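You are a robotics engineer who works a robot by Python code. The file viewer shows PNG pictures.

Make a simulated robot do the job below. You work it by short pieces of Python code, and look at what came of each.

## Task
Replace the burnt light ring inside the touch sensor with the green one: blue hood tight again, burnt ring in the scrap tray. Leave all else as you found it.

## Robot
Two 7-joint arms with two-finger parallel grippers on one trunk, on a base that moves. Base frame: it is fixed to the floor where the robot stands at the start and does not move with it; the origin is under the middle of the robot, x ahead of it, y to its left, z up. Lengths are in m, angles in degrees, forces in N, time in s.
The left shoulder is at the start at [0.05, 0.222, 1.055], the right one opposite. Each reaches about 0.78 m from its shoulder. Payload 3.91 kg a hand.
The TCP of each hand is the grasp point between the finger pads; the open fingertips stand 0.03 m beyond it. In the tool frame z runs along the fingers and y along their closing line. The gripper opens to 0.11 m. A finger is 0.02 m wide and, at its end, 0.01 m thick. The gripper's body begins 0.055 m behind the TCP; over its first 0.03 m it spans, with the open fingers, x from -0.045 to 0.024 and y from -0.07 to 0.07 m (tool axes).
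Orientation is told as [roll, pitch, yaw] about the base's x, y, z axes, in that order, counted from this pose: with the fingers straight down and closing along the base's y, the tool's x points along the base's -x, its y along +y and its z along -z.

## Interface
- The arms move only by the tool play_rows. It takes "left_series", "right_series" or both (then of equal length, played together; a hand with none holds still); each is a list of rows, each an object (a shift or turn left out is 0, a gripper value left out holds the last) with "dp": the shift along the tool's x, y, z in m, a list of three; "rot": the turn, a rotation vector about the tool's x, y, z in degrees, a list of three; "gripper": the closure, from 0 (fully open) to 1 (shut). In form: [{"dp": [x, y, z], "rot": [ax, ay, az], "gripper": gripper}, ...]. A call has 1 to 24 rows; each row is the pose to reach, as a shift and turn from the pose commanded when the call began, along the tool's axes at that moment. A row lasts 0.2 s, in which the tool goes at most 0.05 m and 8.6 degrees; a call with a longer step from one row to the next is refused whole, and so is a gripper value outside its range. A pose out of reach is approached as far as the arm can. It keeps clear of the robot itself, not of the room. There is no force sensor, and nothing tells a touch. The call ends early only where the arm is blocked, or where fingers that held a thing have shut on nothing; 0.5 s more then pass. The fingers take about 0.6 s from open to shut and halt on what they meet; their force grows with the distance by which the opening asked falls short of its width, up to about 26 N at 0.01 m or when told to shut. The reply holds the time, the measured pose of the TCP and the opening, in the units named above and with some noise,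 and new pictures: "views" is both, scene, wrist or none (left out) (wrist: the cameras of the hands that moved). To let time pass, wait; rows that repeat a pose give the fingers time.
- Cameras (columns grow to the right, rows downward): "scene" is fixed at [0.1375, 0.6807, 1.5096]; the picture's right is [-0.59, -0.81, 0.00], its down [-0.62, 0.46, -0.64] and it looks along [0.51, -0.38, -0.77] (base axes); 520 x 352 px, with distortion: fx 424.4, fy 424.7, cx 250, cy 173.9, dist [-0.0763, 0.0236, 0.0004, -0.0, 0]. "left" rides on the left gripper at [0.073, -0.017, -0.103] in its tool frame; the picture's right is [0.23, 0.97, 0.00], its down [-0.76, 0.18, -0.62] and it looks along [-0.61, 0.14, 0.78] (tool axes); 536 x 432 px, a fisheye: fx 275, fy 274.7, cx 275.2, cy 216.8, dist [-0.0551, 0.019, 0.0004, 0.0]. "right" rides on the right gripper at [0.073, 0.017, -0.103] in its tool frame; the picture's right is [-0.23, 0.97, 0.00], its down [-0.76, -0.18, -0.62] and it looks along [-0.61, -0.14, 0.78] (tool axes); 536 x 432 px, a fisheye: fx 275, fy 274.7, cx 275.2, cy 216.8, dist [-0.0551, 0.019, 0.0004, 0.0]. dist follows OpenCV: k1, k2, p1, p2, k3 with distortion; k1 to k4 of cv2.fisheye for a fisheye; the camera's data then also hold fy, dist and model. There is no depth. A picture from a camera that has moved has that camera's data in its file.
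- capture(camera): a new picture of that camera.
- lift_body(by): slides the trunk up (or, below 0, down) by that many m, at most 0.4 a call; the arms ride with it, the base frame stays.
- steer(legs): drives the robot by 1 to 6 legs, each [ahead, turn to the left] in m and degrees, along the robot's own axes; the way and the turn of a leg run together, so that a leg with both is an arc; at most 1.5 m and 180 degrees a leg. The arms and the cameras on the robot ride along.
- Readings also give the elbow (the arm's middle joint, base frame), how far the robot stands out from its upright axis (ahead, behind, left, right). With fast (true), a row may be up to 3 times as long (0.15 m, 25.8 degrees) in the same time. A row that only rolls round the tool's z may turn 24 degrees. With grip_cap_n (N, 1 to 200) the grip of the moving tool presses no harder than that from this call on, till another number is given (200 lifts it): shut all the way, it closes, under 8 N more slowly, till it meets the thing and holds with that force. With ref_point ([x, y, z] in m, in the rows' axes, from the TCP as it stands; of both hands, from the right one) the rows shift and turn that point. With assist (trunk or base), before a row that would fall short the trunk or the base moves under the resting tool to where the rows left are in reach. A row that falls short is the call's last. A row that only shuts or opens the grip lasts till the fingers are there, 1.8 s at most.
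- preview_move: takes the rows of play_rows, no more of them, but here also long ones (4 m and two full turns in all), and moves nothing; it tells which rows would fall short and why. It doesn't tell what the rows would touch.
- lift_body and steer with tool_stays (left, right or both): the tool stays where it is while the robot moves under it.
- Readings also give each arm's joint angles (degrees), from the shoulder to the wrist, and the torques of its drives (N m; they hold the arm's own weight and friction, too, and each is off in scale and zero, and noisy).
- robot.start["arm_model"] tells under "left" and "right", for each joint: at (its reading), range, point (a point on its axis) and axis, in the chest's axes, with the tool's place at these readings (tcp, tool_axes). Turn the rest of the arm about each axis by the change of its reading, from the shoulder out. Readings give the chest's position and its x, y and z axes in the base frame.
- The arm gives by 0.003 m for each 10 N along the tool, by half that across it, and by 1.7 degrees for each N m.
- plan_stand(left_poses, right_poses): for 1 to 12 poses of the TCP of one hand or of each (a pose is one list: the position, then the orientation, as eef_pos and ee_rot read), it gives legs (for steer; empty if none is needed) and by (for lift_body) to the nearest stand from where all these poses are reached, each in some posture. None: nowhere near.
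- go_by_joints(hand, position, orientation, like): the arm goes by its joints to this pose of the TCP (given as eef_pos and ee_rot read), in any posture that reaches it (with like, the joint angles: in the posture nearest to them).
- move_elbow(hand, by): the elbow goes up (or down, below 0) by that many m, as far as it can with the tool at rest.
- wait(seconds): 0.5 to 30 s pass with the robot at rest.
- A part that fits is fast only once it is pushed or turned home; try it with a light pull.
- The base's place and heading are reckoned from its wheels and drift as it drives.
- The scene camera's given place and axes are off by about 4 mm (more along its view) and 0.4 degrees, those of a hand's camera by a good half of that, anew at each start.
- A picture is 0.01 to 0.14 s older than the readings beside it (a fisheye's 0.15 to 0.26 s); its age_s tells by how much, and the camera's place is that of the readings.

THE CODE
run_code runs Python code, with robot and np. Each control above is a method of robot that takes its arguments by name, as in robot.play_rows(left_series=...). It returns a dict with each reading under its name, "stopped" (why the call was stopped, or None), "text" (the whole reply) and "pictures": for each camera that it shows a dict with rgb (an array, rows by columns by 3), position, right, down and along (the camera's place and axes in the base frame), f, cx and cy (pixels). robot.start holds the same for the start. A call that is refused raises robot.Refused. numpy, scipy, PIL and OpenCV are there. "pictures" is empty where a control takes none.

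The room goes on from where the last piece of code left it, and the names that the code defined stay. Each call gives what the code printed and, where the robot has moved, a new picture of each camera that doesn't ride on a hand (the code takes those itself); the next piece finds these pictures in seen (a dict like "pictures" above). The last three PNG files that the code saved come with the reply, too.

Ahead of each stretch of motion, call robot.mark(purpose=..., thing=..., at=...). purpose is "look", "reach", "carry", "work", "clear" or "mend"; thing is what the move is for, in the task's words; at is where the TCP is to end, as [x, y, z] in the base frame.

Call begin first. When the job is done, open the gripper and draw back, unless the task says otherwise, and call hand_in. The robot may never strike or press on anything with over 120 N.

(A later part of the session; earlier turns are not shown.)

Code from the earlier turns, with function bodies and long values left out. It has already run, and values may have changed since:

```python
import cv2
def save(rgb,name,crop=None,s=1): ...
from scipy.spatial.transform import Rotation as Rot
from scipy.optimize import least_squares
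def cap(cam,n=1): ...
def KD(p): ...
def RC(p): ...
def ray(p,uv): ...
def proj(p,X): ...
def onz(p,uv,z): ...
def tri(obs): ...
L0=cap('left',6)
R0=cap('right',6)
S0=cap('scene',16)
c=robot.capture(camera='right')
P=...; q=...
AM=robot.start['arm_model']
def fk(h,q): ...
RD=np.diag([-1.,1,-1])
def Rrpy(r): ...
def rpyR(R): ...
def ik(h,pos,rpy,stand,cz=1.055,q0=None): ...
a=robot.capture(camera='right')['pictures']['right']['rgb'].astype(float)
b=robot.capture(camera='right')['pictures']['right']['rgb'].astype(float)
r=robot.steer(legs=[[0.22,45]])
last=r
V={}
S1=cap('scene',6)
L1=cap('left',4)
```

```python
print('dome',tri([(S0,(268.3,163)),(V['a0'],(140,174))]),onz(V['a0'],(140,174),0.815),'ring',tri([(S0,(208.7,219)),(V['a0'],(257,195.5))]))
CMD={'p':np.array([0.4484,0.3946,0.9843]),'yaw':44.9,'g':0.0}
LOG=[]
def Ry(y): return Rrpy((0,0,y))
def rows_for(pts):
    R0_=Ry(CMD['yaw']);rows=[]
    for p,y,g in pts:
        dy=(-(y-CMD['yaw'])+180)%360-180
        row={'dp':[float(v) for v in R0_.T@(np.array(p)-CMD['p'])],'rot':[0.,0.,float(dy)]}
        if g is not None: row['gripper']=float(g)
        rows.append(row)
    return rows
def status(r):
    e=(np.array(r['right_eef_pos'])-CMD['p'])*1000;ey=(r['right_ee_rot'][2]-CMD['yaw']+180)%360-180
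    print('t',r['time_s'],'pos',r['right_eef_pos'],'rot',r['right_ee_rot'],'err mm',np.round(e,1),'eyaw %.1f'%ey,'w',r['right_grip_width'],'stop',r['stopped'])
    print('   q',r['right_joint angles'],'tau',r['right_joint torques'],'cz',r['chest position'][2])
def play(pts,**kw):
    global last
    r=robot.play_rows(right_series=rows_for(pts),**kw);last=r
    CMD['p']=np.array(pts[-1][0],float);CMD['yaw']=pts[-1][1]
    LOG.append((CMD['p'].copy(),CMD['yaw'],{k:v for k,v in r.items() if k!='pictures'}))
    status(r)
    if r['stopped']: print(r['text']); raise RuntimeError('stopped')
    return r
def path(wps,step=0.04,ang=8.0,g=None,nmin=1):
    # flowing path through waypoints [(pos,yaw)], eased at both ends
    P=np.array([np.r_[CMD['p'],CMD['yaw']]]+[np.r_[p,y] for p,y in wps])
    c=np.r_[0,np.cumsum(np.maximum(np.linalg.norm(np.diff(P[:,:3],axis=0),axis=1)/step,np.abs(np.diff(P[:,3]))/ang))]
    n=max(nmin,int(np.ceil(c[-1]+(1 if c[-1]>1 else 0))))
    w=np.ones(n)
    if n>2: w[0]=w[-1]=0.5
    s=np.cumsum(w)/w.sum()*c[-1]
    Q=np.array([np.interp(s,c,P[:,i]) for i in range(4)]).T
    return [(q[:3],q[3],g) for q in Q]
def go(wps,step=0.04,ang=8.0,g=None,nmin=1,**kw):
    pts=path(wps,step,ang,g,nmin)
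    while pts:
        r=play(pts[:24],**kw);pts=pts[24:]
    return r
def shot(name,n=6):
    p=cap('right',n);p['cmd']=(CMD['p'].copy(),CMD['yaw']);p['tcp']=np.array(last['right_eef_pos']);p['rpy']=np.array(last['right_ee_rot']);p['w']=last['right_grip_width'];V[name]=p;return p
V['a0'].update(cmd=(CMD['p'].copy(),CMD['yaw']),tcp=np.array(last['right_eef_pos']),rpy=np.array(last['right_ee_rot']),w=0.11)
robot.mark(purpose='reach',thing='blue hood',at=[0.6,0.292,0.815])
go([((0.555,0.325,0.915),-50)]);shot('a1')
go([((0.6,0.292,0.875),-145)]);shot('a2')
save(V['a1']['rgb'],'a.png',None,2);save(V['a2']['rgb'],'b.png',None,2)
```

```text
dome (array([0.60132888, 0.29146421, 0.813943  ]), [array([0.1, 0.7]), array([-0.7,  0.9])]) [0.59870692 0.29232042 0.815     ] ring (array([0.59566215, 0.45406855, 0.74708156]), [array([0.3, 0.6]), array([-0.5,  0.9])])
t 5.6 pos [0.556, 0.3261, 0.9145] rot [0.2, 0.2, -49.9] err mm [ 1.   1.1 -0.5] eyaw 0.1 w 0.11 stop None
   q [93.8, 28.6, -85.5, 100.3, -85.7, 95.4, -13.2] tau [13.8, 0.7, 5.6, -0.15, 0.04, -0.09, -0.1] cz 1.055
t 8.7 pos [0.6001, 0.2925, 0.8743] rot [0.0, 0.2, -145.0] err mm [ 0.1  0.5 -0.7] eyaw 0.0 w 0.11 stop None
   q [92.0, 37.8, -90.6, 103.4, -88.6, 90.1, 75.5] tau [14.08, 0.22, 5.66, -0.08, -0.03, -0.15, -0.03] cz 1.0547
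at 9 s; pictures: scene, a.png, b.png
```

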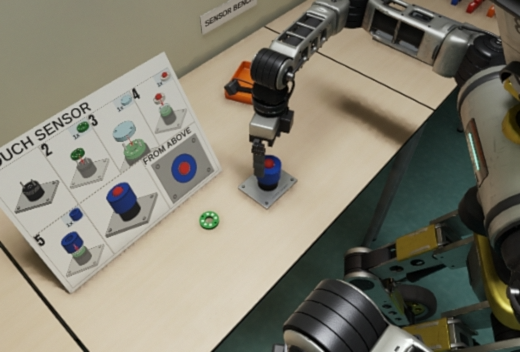

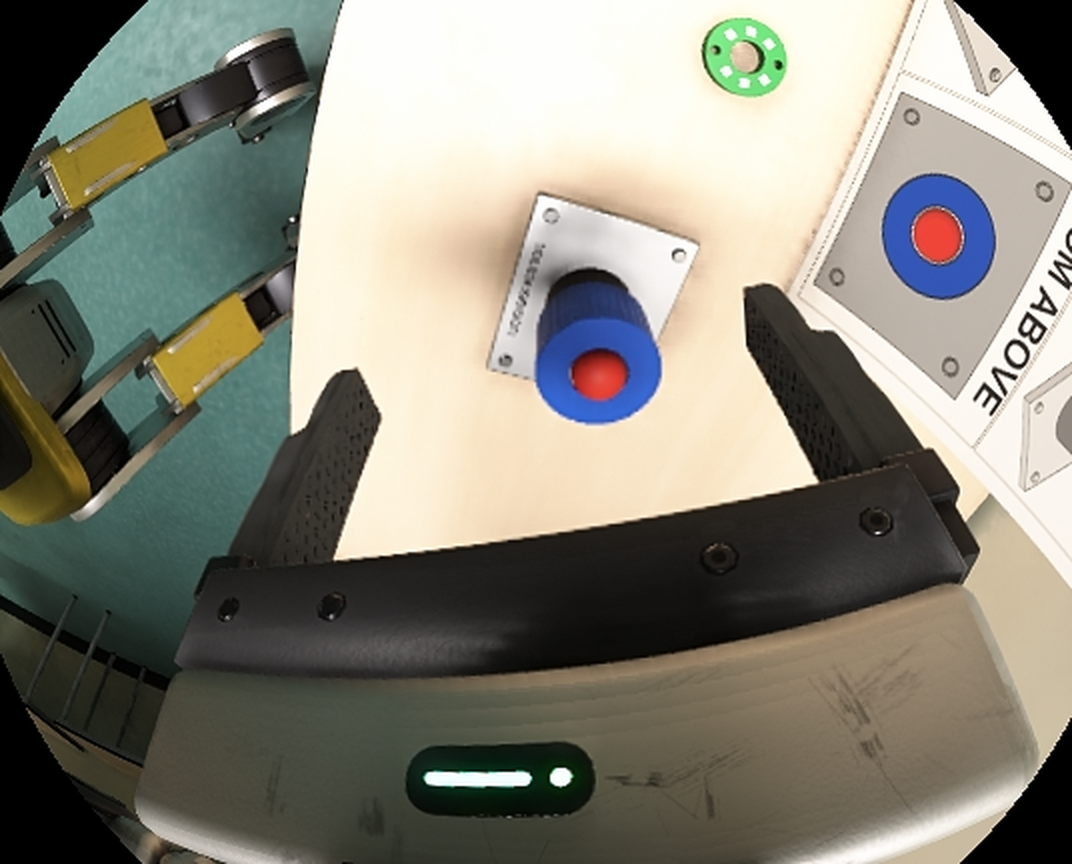

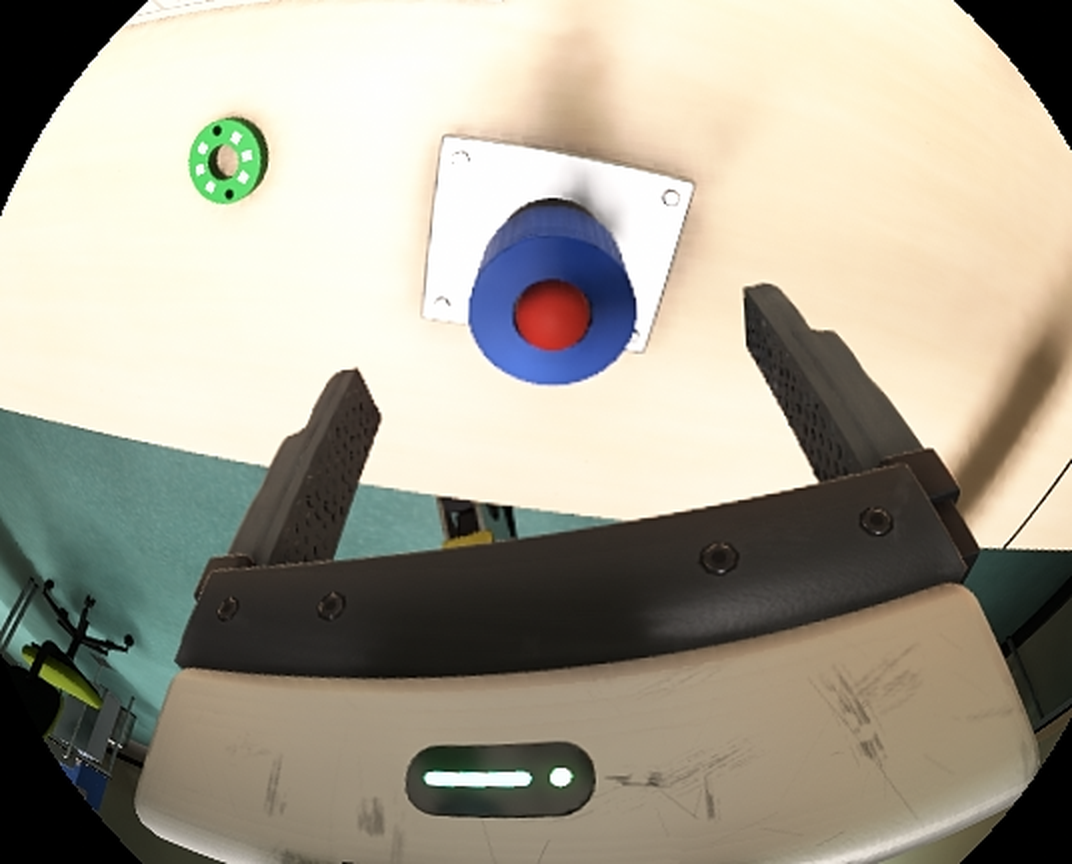

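```python
go([((0.6,0.292,0.852),-232)]);shot('a3')
def ortho(p,c,z,half=0.08,res=0.0002):
    # top view: up = +x, left = +y
    n=int(round(2*half/res));a=(np.arange(n)-(n-1)/2)*res
    X=np.stack(np.broadcast_arrays(c[0]-a[:,None],c[1]-a[None,:],z),-1)
    m=proj(p,X.reshape(-1,3)).reshape(n,n,2).astype(np.float32)
    return np.clip(cv2.remap(p['rgb'].astype(np.float32),m[...,0],m[...,1],cv2.INTER_CUBIC),0,255)
save(V['a3']['rgb'],'a.png',None,2)
o=[ortho(V[k],(0.6,0.292),0.742,0.08,0.0003) for k in ('a0','a1','a2','a3')]
save(np.vstack([np.hstack(o[:2]),np.hstack(o[2:])]),'b.png')
o=[ortho(V[k],(0.594,0.454),0.745,0.035,0.00014) for k in ('a0','a1','a2','a3')]
save(np.vstack([np.hstack(o[:2]),np.hstack(o[2:])]),'c.png')
for k,p in V.items():
    R=Rrpy(p['rpy']);print(k,R.T@(p['position']-p['tcp']),Rot.from_matrix(R.T@RC(p)).as_rotvec(degrees=True))
```

```text
t 11.4 pos [0.6005, 0.2934, 0.8501] rot [0.0, 0.1, 127.9] err mm [ 0.5  1.4 -1.9] eyaw -0.1 w 0.11 stop None
   q [88.9, 37.6, -91.3, 103.0, -91.4, 88.5, 162.3] tau [13.45, 1.21, 5.82, 0.81, -0.04, -0.01, -0.08] cz 1.0563
a0 [ 0.07169539  0.01726941 -0.10142529] [-27.3157217  -34.38738714  98.72077532]
a1 [ 0.07252375  0.01759311 -0.10298669] [-27.46178636 -34.64809395  98.75641518]
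a2 [ 0.07251855  0.01793485 -0.10154748] [-27.27000435 -34.60688055  98.8246008 ]
a3 [ 0.07442602  0.01711751 -0.10407026] [-27.45002311 -34.46115952  98.58917267]
at 11 s; pictures: scene, a.png, b.png, c.png
```

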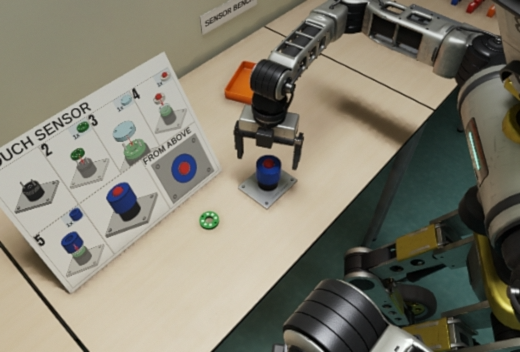

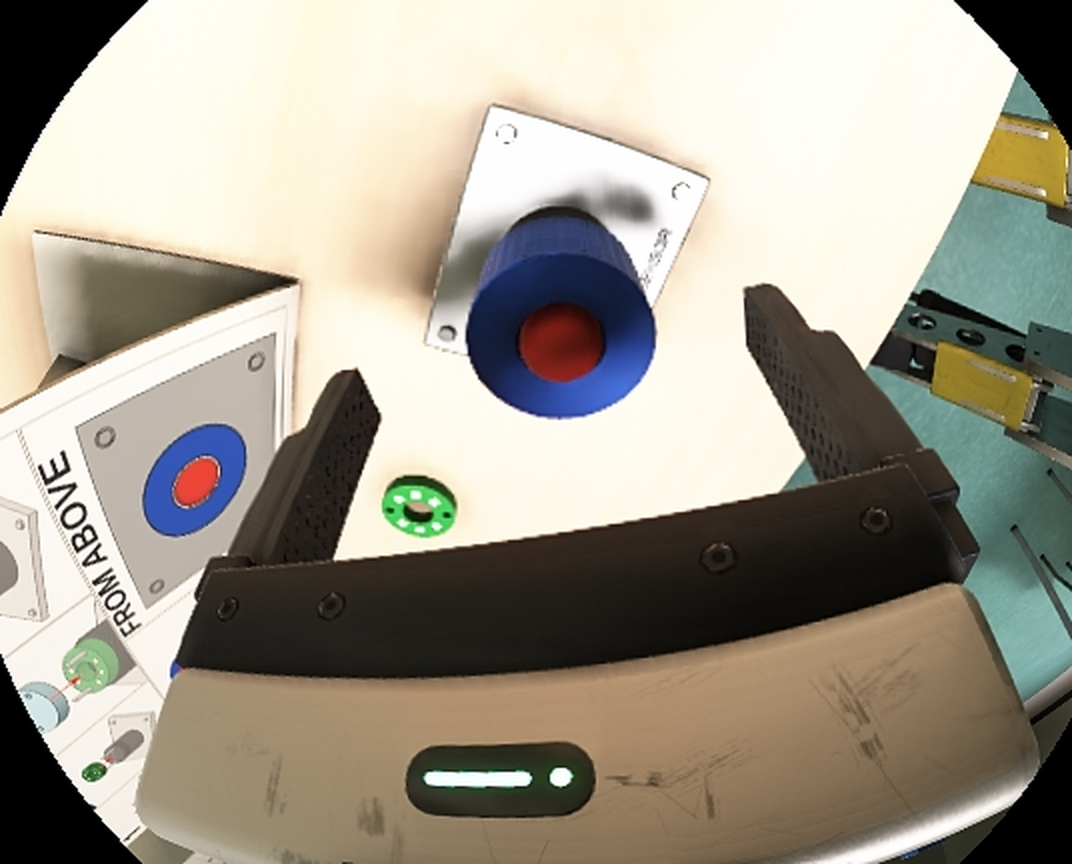

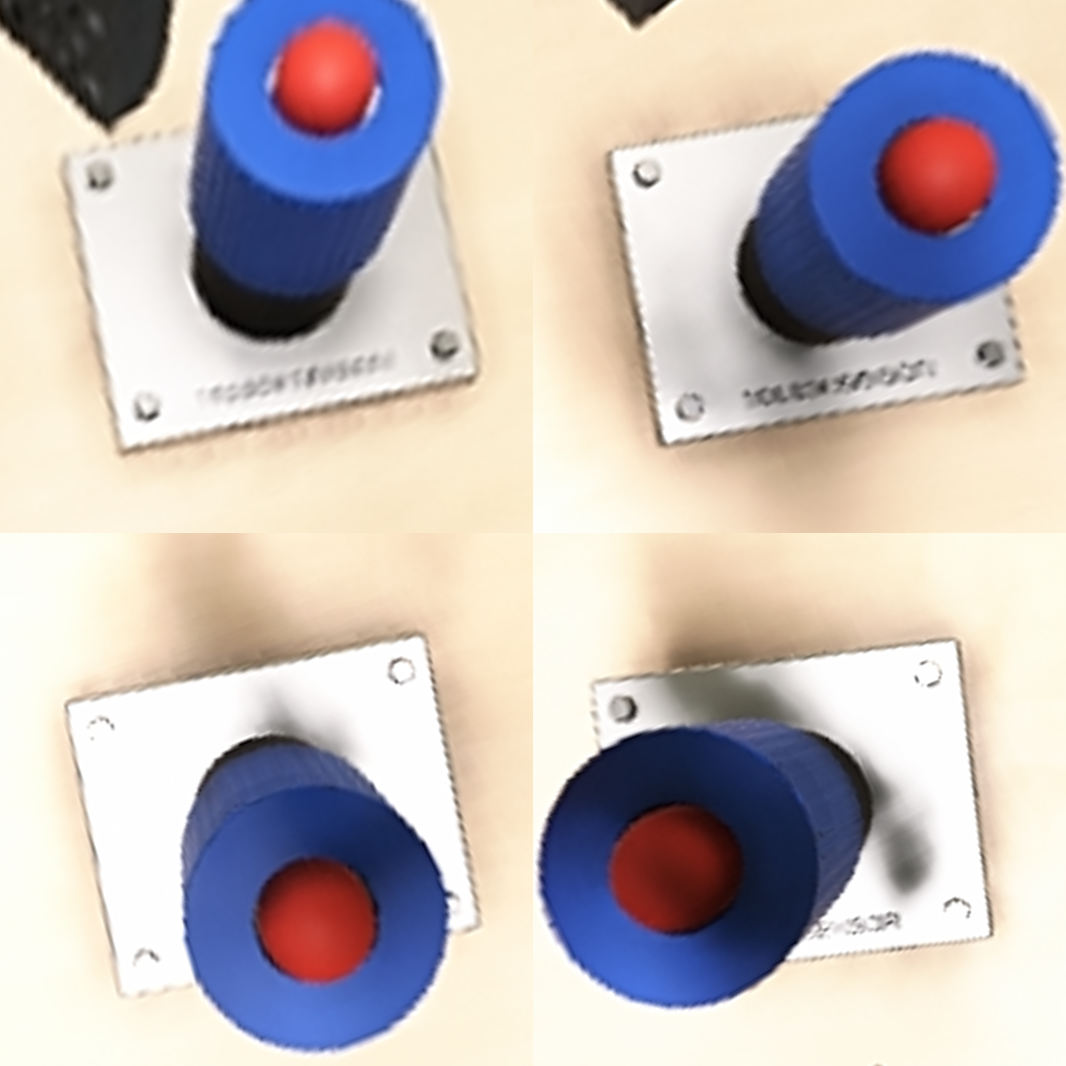

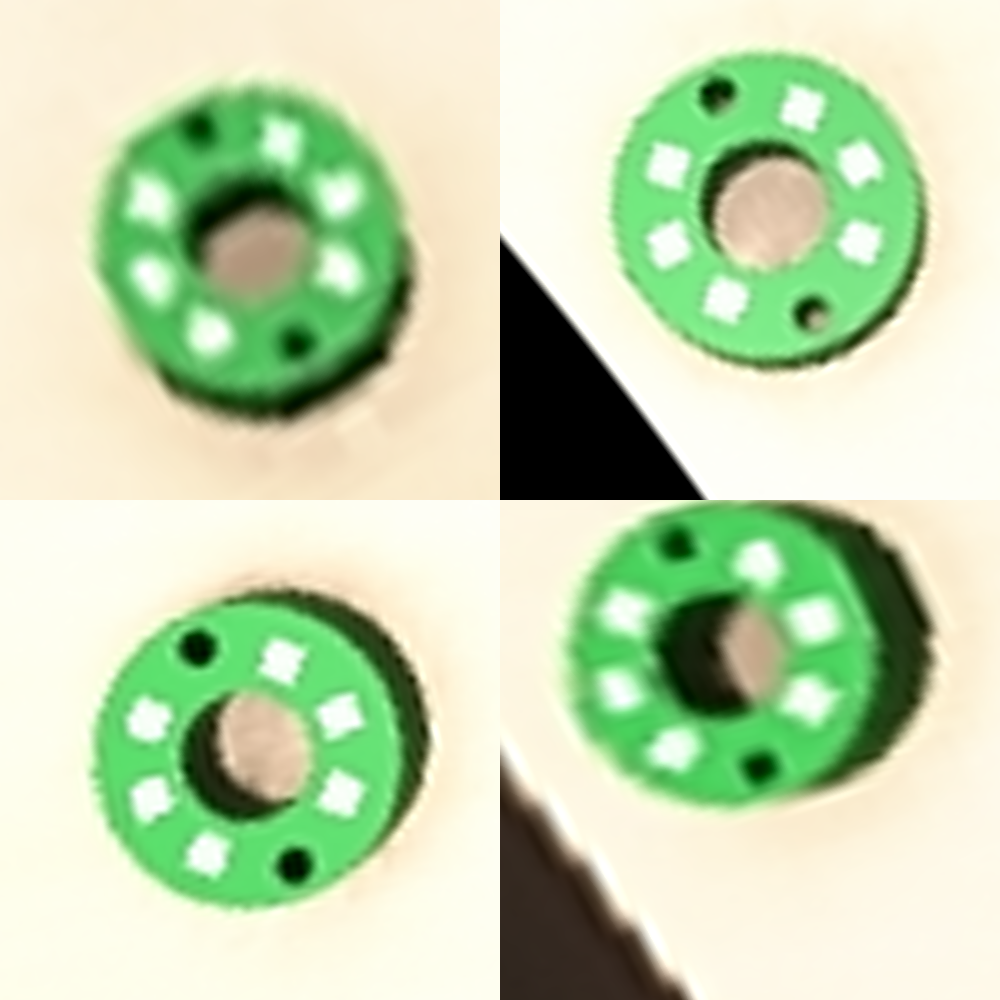

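```python
old=V['a3']
for i in range(4):
    c=robot.capture(camera='right');q=c['pictures']['right'];print(c['taken'],q['position'],q['right'],q['age_s'],np.abs(q['rgb']-old['rgb']).mean())
print(old['position'],old['right'])
shot('a3b')
o=[ortho(V[k],(0.6,0.292),0.742,0.08,0.0003) for k in ('a3','a3b')]
save(np.hstack(o),'b.png')
```

```text
[0.6326 0.2243 0.9543] [-9.067e-01 -4.217e-01 -2.000e-04] 0.248 2.3510224245285913
 [0.6326 0.2243 0.9543] [-9.067e-01 -4.217e-01 -2.000e-04] 0.248 1.338785192478963
 [0.6326 0.2243 0.9543] [-9.067e-01 -4.217e-01 -2.000e-04] 0.248 1.8576060189024013
 [0.6326 0.2243 0.9543] [-9.067e-01 -4.217e-01 -2.000e-04] 0.248 5.267814812895399
[0.6326 0.2243 0.9543] [-9.067e-01 -4.217e-01 -2.000e-04]
at 11 s; pictures: b.png
```

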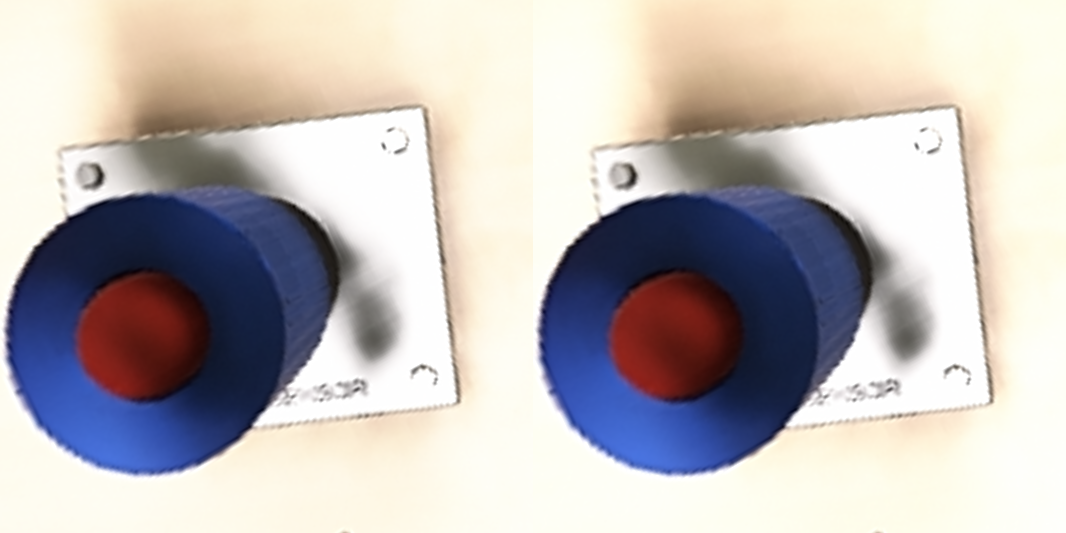

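```python
def settle(t=0.5):
    global last
    last=robot.wait(seconds=t);LOG.append((CMD['p'].copy(),CMD['yaw'],{k:v for k,v in last.items() if k!='pictures'}));status(last)
settle();shot('a4');del V['a3b']
print(V['a4']['position'],[ (k,V[k]['age_s']) for k in V])
o=[ortho(V[k],(0.6,0.292),0.742,0.08,0.0003) for k in ('a3','a4')]
save(np.hstack(o),'b.png')
o=[ortho(V[k],(0.6,0.292),0.812,0.04,0.00016) for k in ('a0','a1','a2','a4')]
save(np.vstack([np.hstack(o[:2]),np.hstack(o[2:])]),'c.png')
save(V['a4']['rgb'],'a.png',None,2)
```

```text
t 11.9 pos [0.6004, 0.2931, 0.8502] rot [0.0, 0.2, 128.2] err mm [ 0.4  1.1 -1.8] eyaw 0.2 w 0.11 stop None
   q [88.9, 37.6, -91.3, 103.0, -91.3, 88.5, 162.1] tau [14.08, 0.9, 5.53, 0.4, 0.02, -0.14, -0.09] cz 1.0563
[0.6319 0.2256 0.9543] [('a0', 0.241), ('a1', 0.238), ('a2', 0.251), ('a3', 0.248), ('a4', 0.224)]
at 12 s; pictures: scene, b.png, c.png, a.png
```

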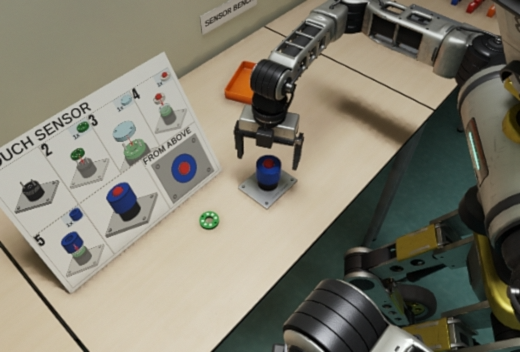

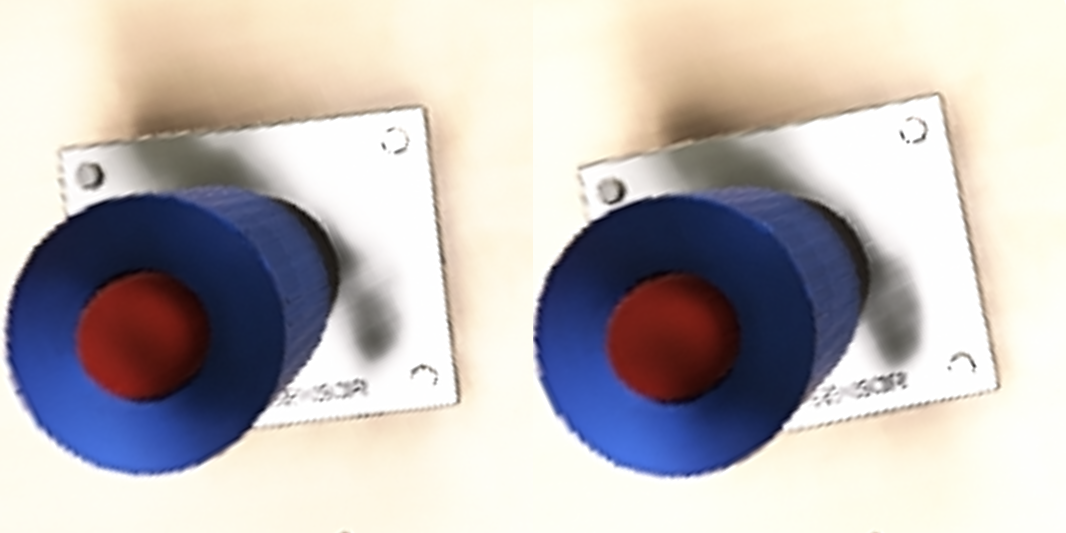

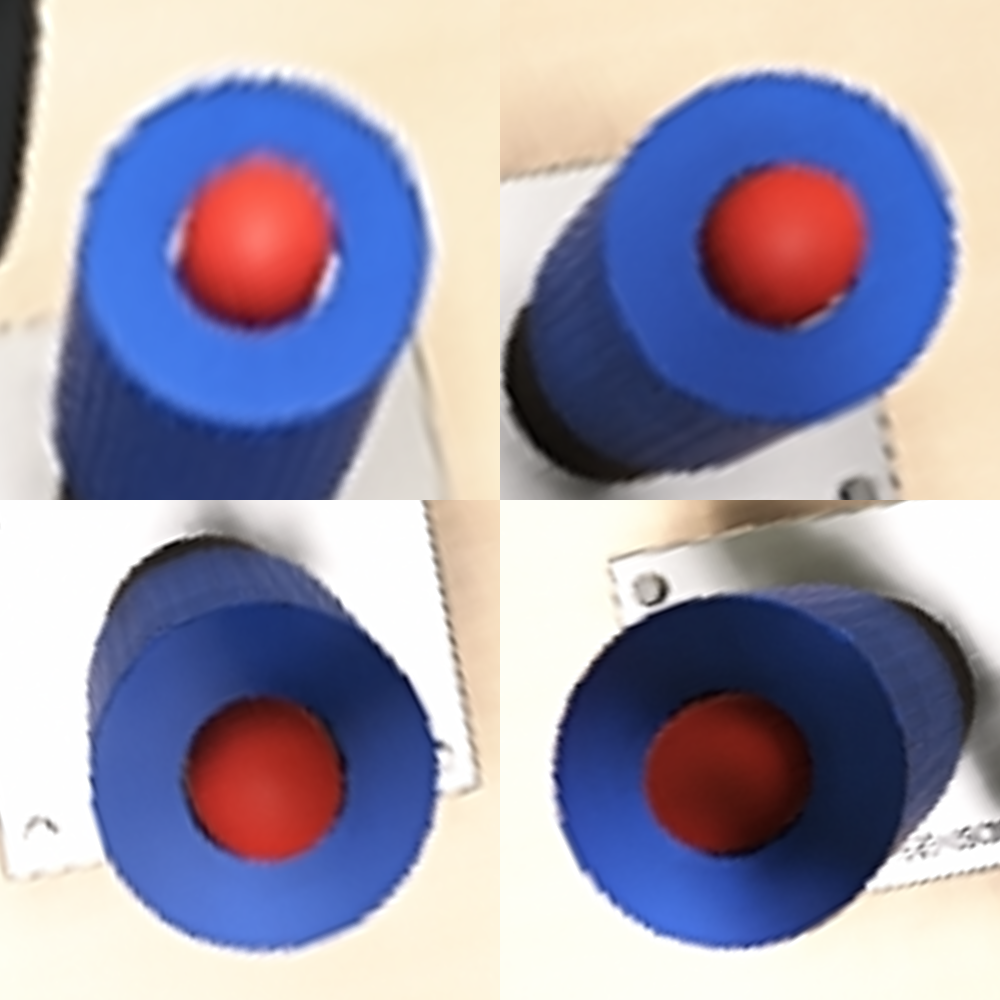

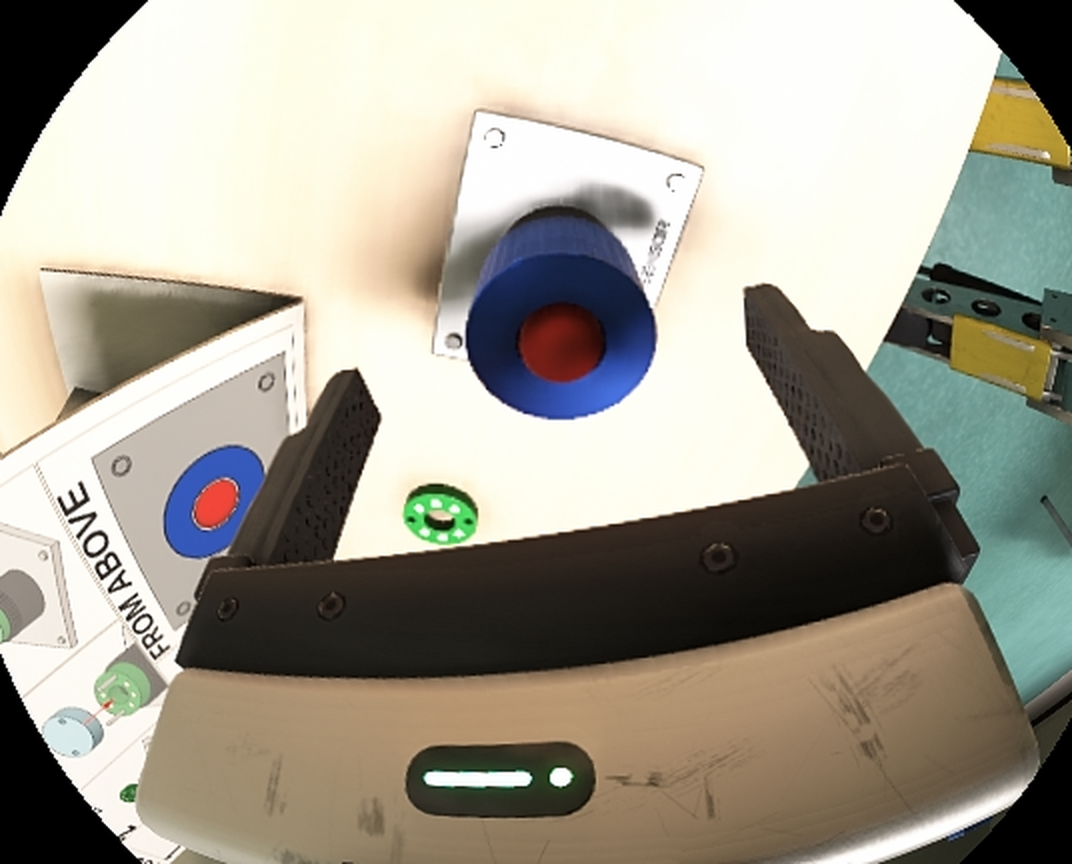

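```python
RTC0=Rot.from_matrix([Rrpy(p['rpy']).T@RC(p) for p in V.values()]).mean().as_matrix()
TTC0=np.array([0.073,0.017,-0.103])
HE=np.zeros(6)
def camof(p,tcp=None,R=None,he=None):
    he=HE if he is None else he
    tcp=p['tcp'] if tcp is None else tcp;R=Rrpy(p['rpy']) if R is None else R
    M=R@Rot.from_rotvec(he[3:]).as_matrix()@RTC0
    q=dict(p);q['position']=tcp+R@(TTC0+he[:3]);q['right'],q['down'],q['along']=M.T;return q
def toolcam(p,he=None): return camof(p,np.zeros(3),np.eye(3),he)
def zoom(p,box,s,curves=(),gain=1,gamma=1):
    x0,y0,x1,y1=box
    im=cv2.resize(p['rgb'][y0:y1,x0:x1].astype(np.float32),None,fx=s,fy=s,interpolation=cv2.INTER_CUBIC)
    im=np.ascontiguousarray((255*np.clip(im*gain/255,0,1)**gamma).astype(np.uint8))
    for X,col in curves:
        for u in np.atleast_2d(proj(p,X)):
            cv2.circle(im,(int(round((u[0]-x0+.5)*s-.5)),int(round((u[1]-y0+.5)*s-.5))),1,col,-1)
    return im
def seg(a,b,n=15): return np.linspace(a,b,n)
def circ(c,r,z,n=72,a0=0,a1=360):
    a=np.radians(np.linspace(a0,a1,n,endpoint=False));return np.c_[c[0]+r*np.cos(a),c[1]+r*np.sin(a),np.full(n,z)]
def fing(w):
    return np.vstack([np.vstack([seg((-.01,y,.03),(.01,y,.03),11),seg((-.01,y,.03),(-.01,y,-.03),13),seg((.01,y,.03),(.01,y,-.03),13)]) for y in (w/2,-w/2)])
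t=toolcam(V['a2'])
save(np.hstack([zoom(t,(130,170,200,270),9,[(fing(.11),(255,0,0))],gamma=0.6),zoom(t,(360,130,430,230),9,[(fing(.11),(255,0,0))],gamma=0.6)]),'a.png')
save(zoom(V['a4'],(205,45,365,215),7),'b.png')
```

```text
at 12 s; pictures: a.png, b.png
```

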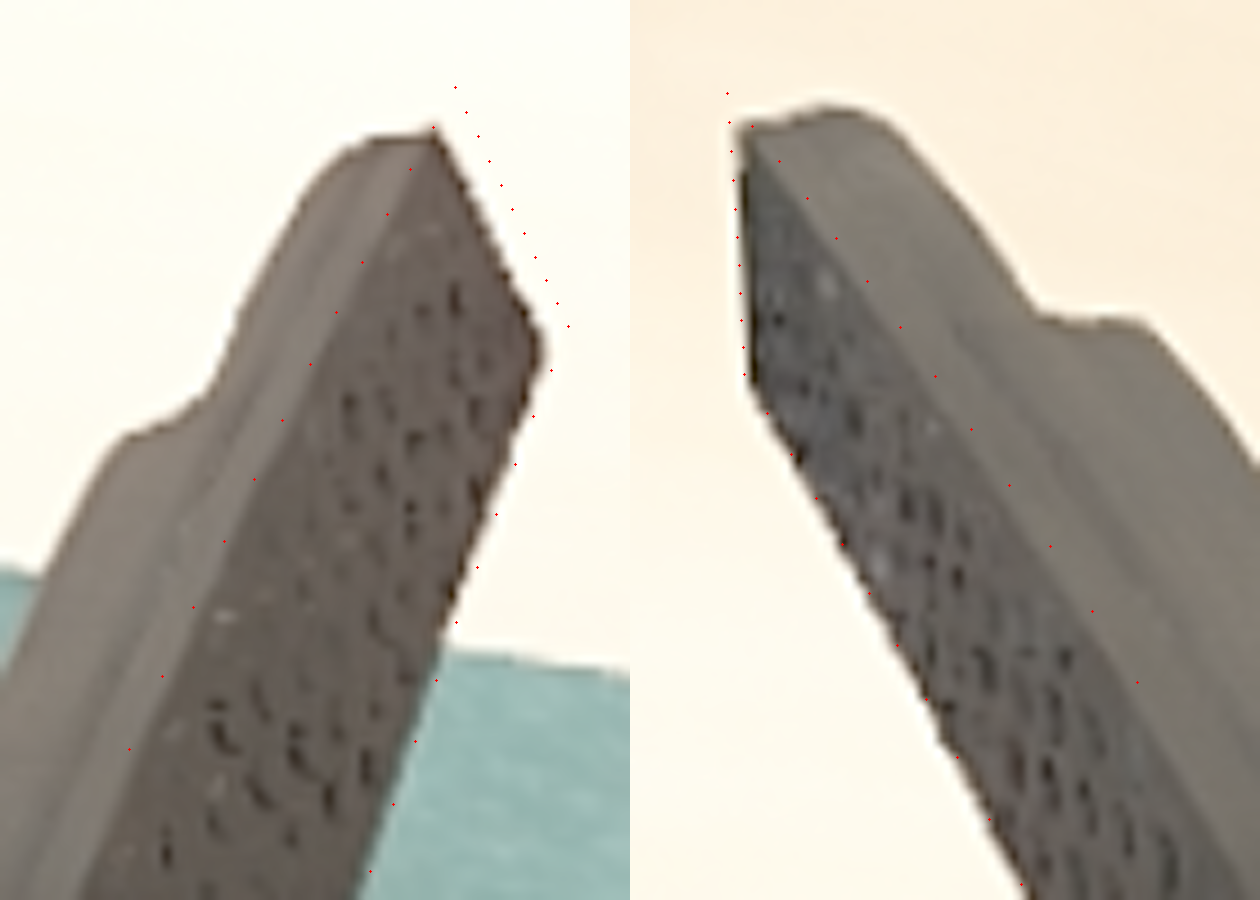

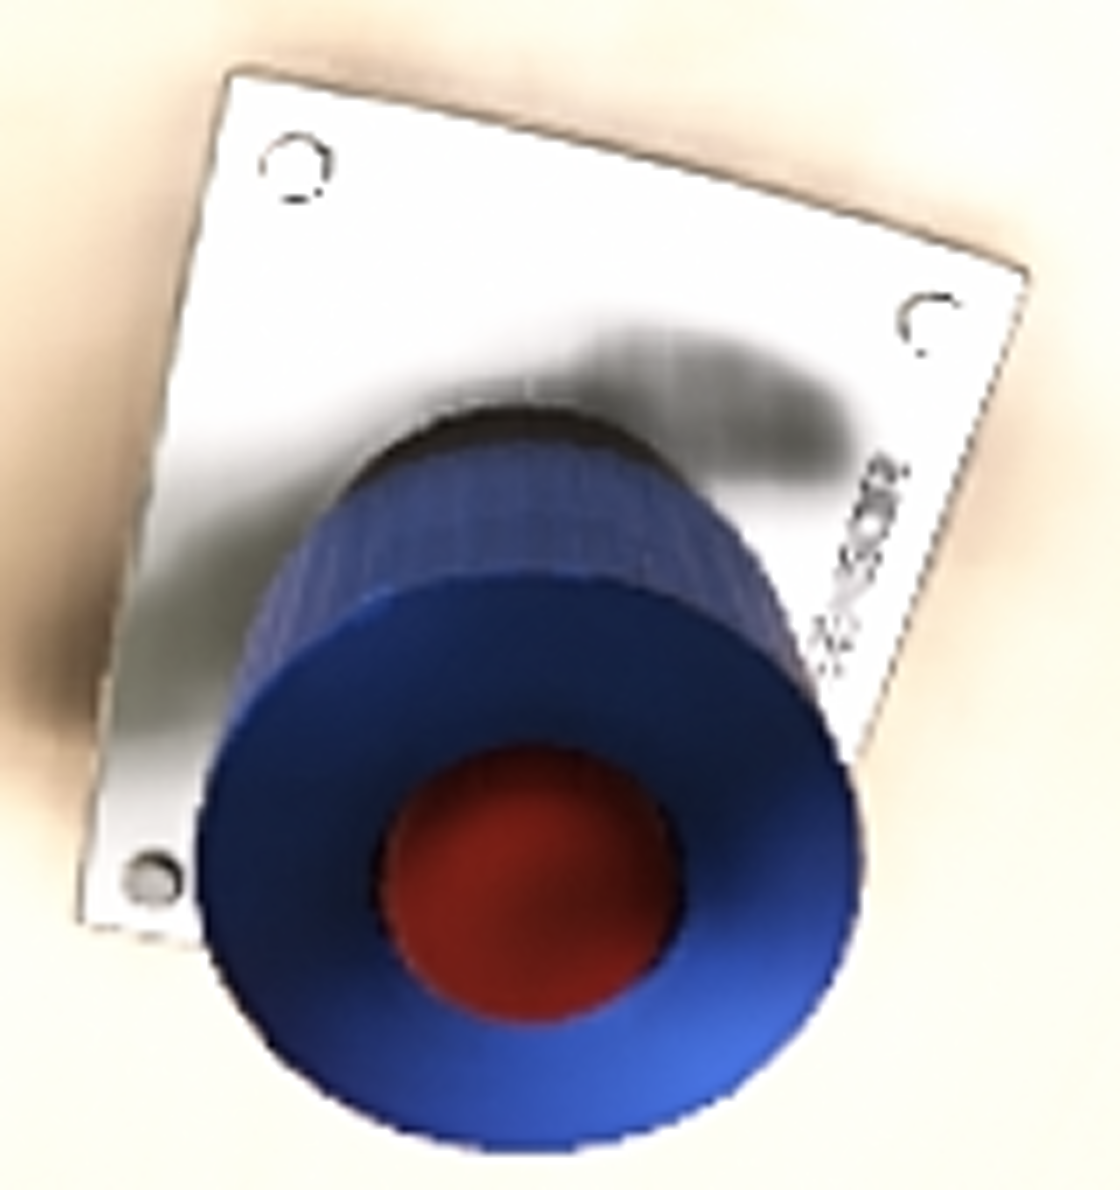

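```python
from scipy.ndimage import map_coordinates,gaussian_filter1d
def samp(img,uv): return map_coordinates(img,[uv[...,1],uv[...,0]],order=3,mode='nearest')
def edgeobs(cam,X,T,img,rng=3,mode='grad',thr=5):
    # X points, T tangents -> observed pixel, normal, ok
    u=proj(cam,X);t=proj(cam,X+T*1e-4)-u;t/=np.linalg.norm(t,axis=1)[:,None];n=np.c_[-t[:,1],t[:,0]]
    s=np.arange(-rng,rng+.01,.1)
    pr=np.mean([samp(img,u[:,None]+n[:,None]*s[None,:,None]+t[:,None]*k) for k in (-1,-.5,0,.5,1)],0)
    pr=gaussian_filter1d(pr,4,axis=1,mode='nearest')
    g={'grad':lambda:np.abs(np.gradient(pr,axis=1))*10,'dark':lambda:pr.max(1)[:,None]-pr,'pos':lambda:np.gradient(pr,axis=1)*10,'neg':lambda:-np.gradient(pr,axis=1)*10}[mode]()
    i=g.argmax(1);ok=(g.max(1)>thr)&(i>2)&(i<len(s)-3)
    return u+n*s[i][:,None],n,ok
def blob(cam,X,img,r=0.0035,sign=1):
    X=np.array(X,float);a=np.linspace(-r,r,25);gx,gy=np.meshgrid(a,a);m=gx**2+gy**2<=r*r;D=np.c_[gx[m],gy[m],0*gx[m]]
    for _ in range(8):
        v=sign*map_coordinates(img,proj(cam,X+D)[:,::-1].T,order=1,mode='nearest');w=np.clip(v-(v.max()+np.percentile(v,20))/2,0,None)+1e-9
        X=X+w@D/w.sum()
    return proj(cam,X),X
def ringpts(x,y,z,a,rl=0.0145,rh=0.0168):
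    an=np.radians(a+np.array([0,180,45,90,135,225,270,315]));r=np.array([rh]*2+[rl]*6)
    return np.c_[x+r*np.cos(an),y+r*np.sin(an),np.full(8,z)]
def platepts(x,y,z,a,hx,hy):
    s=np.linspace(-.92,.92,16);o=np.ones(16)
    Q=np.vstack([np.c_[o*hx,s*hy],np.c_[-s*hx,o*hy],np.c_[-o*hx,-s*hy],np.c_[s*hx,-o*hy]]);T=np.repeat([[0,1],[-1,0],[0,-1],[1,0]],16,0)
    c,sn=np.cos(np.radians(a)),np.sin(np.radians(a));M=np.array([[c,sn],[-sn,c]])
    return np.c_[Q@M+[x,y],np.full(64,z)],np.c_[T@M,np.zeros(64)]
def ctan(n=72):
    a=np.radians(np.linspace(0,360,n,endpoint=False));return np.c_[-np.sin(a),np.cos(a),0*a]
def o2w(px,py,c,half,res,z):
    n=int(round(2*half/res));return np.array([c[0]-((py%n)-(n-1)/2)*res,c[1]-((px%n)-(n-1)/2)*res,z])
OBS={}
def ringobs(k):
    p=V[k];cam=camof(p);o=ortho(cam,(0.594,0.454),0.745,0.035,0.0005)
    m=(o[...,1]>o[...,0]+35)&(o[...,1]>120);yy,xx=np.nonzero(m);c=o2w(xx.mean(),yy.mean(),(0.594,0.454),0.035,0.0005,0.745)
    X=ringpts(*c,23.5);return np.array([blob(cam,X[i],p['rgb'][...,1] if i<2 else p['rgb'][...,0],0.0038,-1 if i<2 else 1)[0] for i in range(8)])
cor={'a0':{0:(61,157),1:(120,451),2:(477,373)},'a1':{0:(610,153),1:(662,444),2:(1024,380)},'a2':{0:(68,705),1:(121,996),2:(480,928),3:(424,635)}}
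def corners(x,y,z,a,hx,hy):
    c,sn=np.cos(np.radians(a)),np.sin(np.radians(a));return np.c_[np.array([[hx,hy],[-hx,hy],[-hx,-hy],[hx,-hy]])@np.array([[c,sn],[-sn,c]])+[x,y],np.full(4,z)]
for k in ('a0','a1','a2','a4'):
    OBS[k]={'ring':ringobs(k)}
    if k in cor: OBS[k]['cor']={i:proj(V[k],o2w(*v,(0.6,0.292),0.08,0.0003,0.742)) for i,v in cor[k].items()}
OBS['a4']['cor']={i:(np.array(v)+.5)/7-.5+[205,45] for i,v in {0:(78,922),3:(231,69),2:(1031,272)}.items()}
for k,c in {'a0':(257,251),'a1':(781,246),'a2':(265,777),'a4':(731,771)}.items():
    w=o2w(*c,(0.6,0.292),0.04,0.00016,0.812);p=V[k]
    OBS[k]['hood']=edgeobs(p,circ(w,0.028,0.812),ctan(),p['rgb'][...,1],2.0)
FT=np.array([(178.0,183.7),(190.4,208.2),(371.4,143.1),(373.1,172.3)])
M=dict(sx=0.6,sy=0.292,pz=0.742,pa=11.5,hx=0.044,hy=0.055,hz=0.812,hr=0.028,rx=0.594,ry=0.454,rz=0.745,ra=23.5,rl=0.0145,rh=0.0168,tz=0.028,tw=0.01,hdx=0.,hdy=0.)
SIG={'a0':(.0005,.1,.15),'a1':(.001,.12,1.),'a2':(.001,.12,1.)}
POSE={}
def resid_view(k,cam,m):
    o=OBS[k];r=[]
    if 'ring' in o: r.append((proj(cam,ringpts(m['rx'],m['ry'],m['rz'],m['ra'],m['rl'],m['rh']))-o['ring']).ravel()/0.25)
    if 'cor' in o:
        C=proj(cam,corners(m['sx'],m['sy'],m['pz'],m['pa'],m['hx'],m['hy']));r+= [(C[i]-v)/0.4 for i,v in o['cor'].items()]
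    if 'plate' in o:
        u,n,ok=o['plate'];r.append(((proj(cam,platepts(m['sx'],m['sy'],m['pz'],m['pa'],m['hx'],m['hy'])[0])-u)*n).sum(1)[ok]/0.8)
    if 'hood' in o:
        u,n,ok=o['hood'];r.append(((proj(cam,circ((m['sx']+m['hdx'],m['sy']+m['hdy']),m['hr'],m['hz']))-u)*n).sum(1)[ok]/0.8)
    for f in o.get('extra',[]): r.append(f(cam,m))
    return np.concatenate(r)
def posed(k,d,he=None):
    p=V[k];return camof(p,p['tcp']+d[:3],Rot.from_rotvec(d[3:]).as_matrix()@Rrpy(p['rpy']),he)
def BA():
    global HE
    ks=list(OBS);names=list(M)
    def f(x):
        he=x[:6];m=dict(zip(names,x[6:]));r=[he[:3]/0.0025,he[3:]/np.radians(.25)]
        F=np.array([(m['tw'],-.055,m['tz']),(-m['tw'],-.055,m['tz']),(m['tw'],.055,m['tz']),(-m['tw'],.055,m['tz'])])
        r.append((proj(toolcam(V['a0'],he),F)-FT).ravel()/0.6);r.append([(m['tz']-.03)/.002,m['hdx']/.0003,m['hdy']/.0003])
        for i,k in enumerate(ks):
            d=x[6+len(names)+6*i:][:6];s=SIG.get(k,(.0003,.08,.1))
            r+=[d[:3]/s[0],d[3:]/np.radians([s[1],s[1],s[2]]),resid_view(k,posed(k,d,he),m)]
        return np.concatenate(r)
    x0=np.r_[HE,[M[n] for n in names],np.concatenate([POSE.get(k,np.zeros(6)) for k in ks])]
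    s=least_squares(f,x0,x_scale='jac',loss='soft_l1',f_scale=1.5);x=s.x
    sd=np.sqrt(np.diag(np.linalg.inv(s.jac.T@s.jac)))
    HE=x[:6];M.update(zip(names,x[6:]))
    print('HE mm',np.round(HE[:3]*1e3,2),np.round(sd[:3]*1e3,2),'deg',np.round(np.degrees(HE[3:]),2),'rms',np.sqrt(np.mean(s.fun**2)))
    print(', '.join('%s %.4f(%.4f)'%(n,M[n],sd[6+i]) for i,n in enumerate(names)))
    for i,k in enumerate(ks):
        d=POSE[k]=x[6+len(names)+6*i:][:6];print(k,np.round(d[:3]*1e3,2),np.round(np.degrees(d[3:]),2),'%.2f'%np.sqrt(np.mean(resid_view(k,posed(k,d),M)**2)))
BA()
c=posed('a0',POSE['a0']);S=(M['sx'],M['sy'])
def side(cam,c,z0,z1,half=0.04,res=0.0002,off=0):
    # elevation on the vertical plane through c (shifted by off toward the camera)
    d=np.r_[np.array(c[:2])-cam['position'][:2],0];d/=np.linalg.norm(d);e=np.array([d[1],-d[0],0])
    a=np.arange(-half,half,res);z=np.arange(z1,z0,-res)
    X=np.r_[c[0],c[1],0]-off*d+a[None,:,None]*e+z[:,None,None]*np.array([0,0,1.])
    m=proj(cam,X.reshape(-1,3)).reshape(len(z),len(a),2).astype(np.float32)
    im=np.ascontiguousarray(np.clip(cv2.remap(cam['rgb'].astype(np.float32),m[...,0],m[...,1],cv2.INTER_CUBIC),0,255).astype(np.uint8))
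    for zz in np.arange(np.ceil(z0*200)/200,z1,0.005):
        y=int((z1-zz)/res);cv2.line(im,(len(a)//2-4,y),(len(a)//2+4,y),(255,0,255),1);cv2.putText(im,'%d'%round(zz*1000),(0,y+4),0,0.4,(255,0,255))
    return im
save(np.hstack([side(c,S,0.73,0.85,0.035,0.00015,0.028),side(posed('a1',POSE['a1']),S,0.73,0.85,0.035,0.00015,0.028)]),'a.png')
```

```text
HE mm [0.56 0.12 1.97] [0.43 0.4  1.81] deg [-0.16 -0.17  0.01] rms 0.5460785108976259
sx 0.5969(0.0004), sy 0.2923(0.0004), pz 0.7459(0.0020), pa 11.4192(0.2015), hx 0.0437(0.0002), hy 0.0537(0.0002), hz 0.8139(0.0019), hr 0.0275(0.0001), rx 0.5936(0.0005), ry 0.4541(0.0007), rz 0.7477(0.0020), ra 24.3873(0.2785), rl 0.0142(0.0001), rh 0.0164(0.0001), tz 0.0289(0.0018), tw 0.0092(0.0002), hdx 0.0003(0.0002), hdy -0.0000(0.0002)
a0 [ 0.22  0.18 -0.63] [-0.01  0.04  0.13] 0.56
a1 [-2.13  1.21 -0.46] [-0.01 -0.01  1.38] 0.63
a2 [-0.09  1.73 -0.19] [ 0.05 -0.1   0.29] 0.51
a4 [ 0.04 -0.3   0.27] [ 0.07  0.03 -0.03] 0.33
at 12 s; pictures: a.png
```

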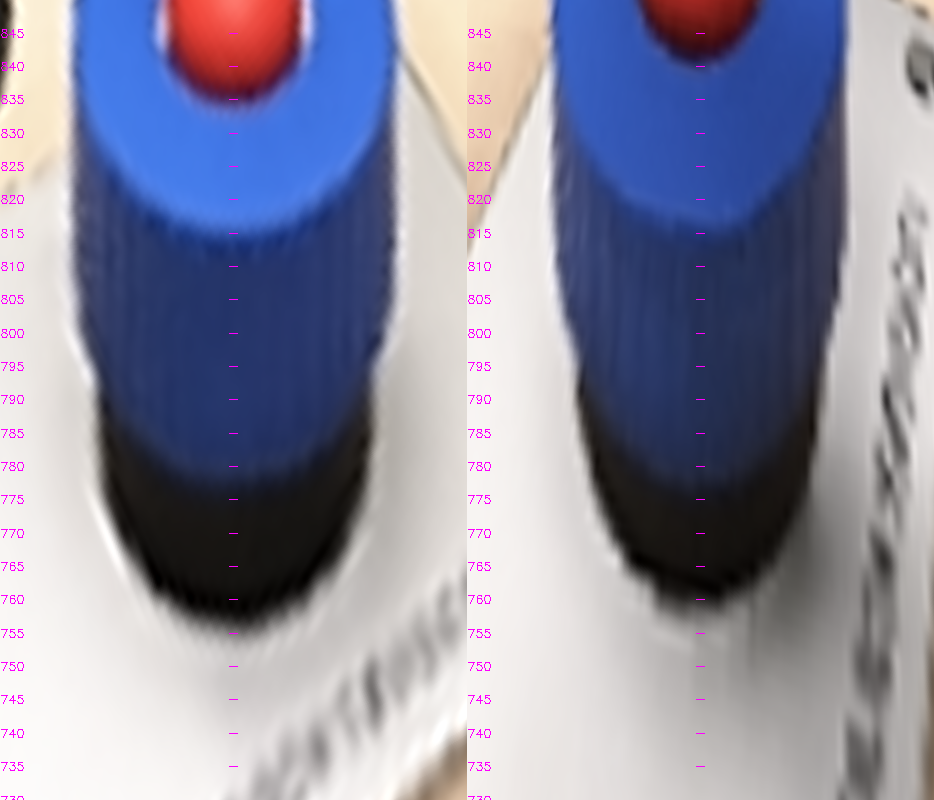

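```python
CMD['p']=CMD['p']+[0.0004,0.0009,-0.0010]
def G(w): return 1-w/0.11
S=np.array([0.597,0.2923])
robot.mark(purpose='reach',thing='blue hood',at=[*S,0.813])
go([((*S,0.813),-232)],step=0.015,g=G(0.075))
play([(CMD['p'],CMD['yaw'],1.0)])
shot('h0');save(V['h0']['rgb'],'a.png',None,2)
```

```text
t 13.0 pos [0.5978, 0.2929, 0.8131] rot [0.0, 0.2, 128.2] err mm [0.8 0.6 0.1] eyaw 0.2 w 0.075 stop None
   q [86.0, 37.0, -94.6, 102.5, -94.7, 84.1, 162.5] tau [13.55, 1.17, 5.3, 0.55, -0.08, -0.2, -0.11] cz 1.0555
t 14.1 pos [0.597, 0.293, 0.8128] rot [0.2, 0.3, 128.2] err mm [ 0.   0.7 -0.2] eyaw 0.2 w 0.055 stop None
   q [86.0, 37.0, -94.6, 102.5, -94.6, 84.1, 162.5] tau [14.43, 0.38, 5.78, -0.09, -0.46, -0.36, -0.05] cz 1.0555
at 14 s; pictures: scene, a.png
```

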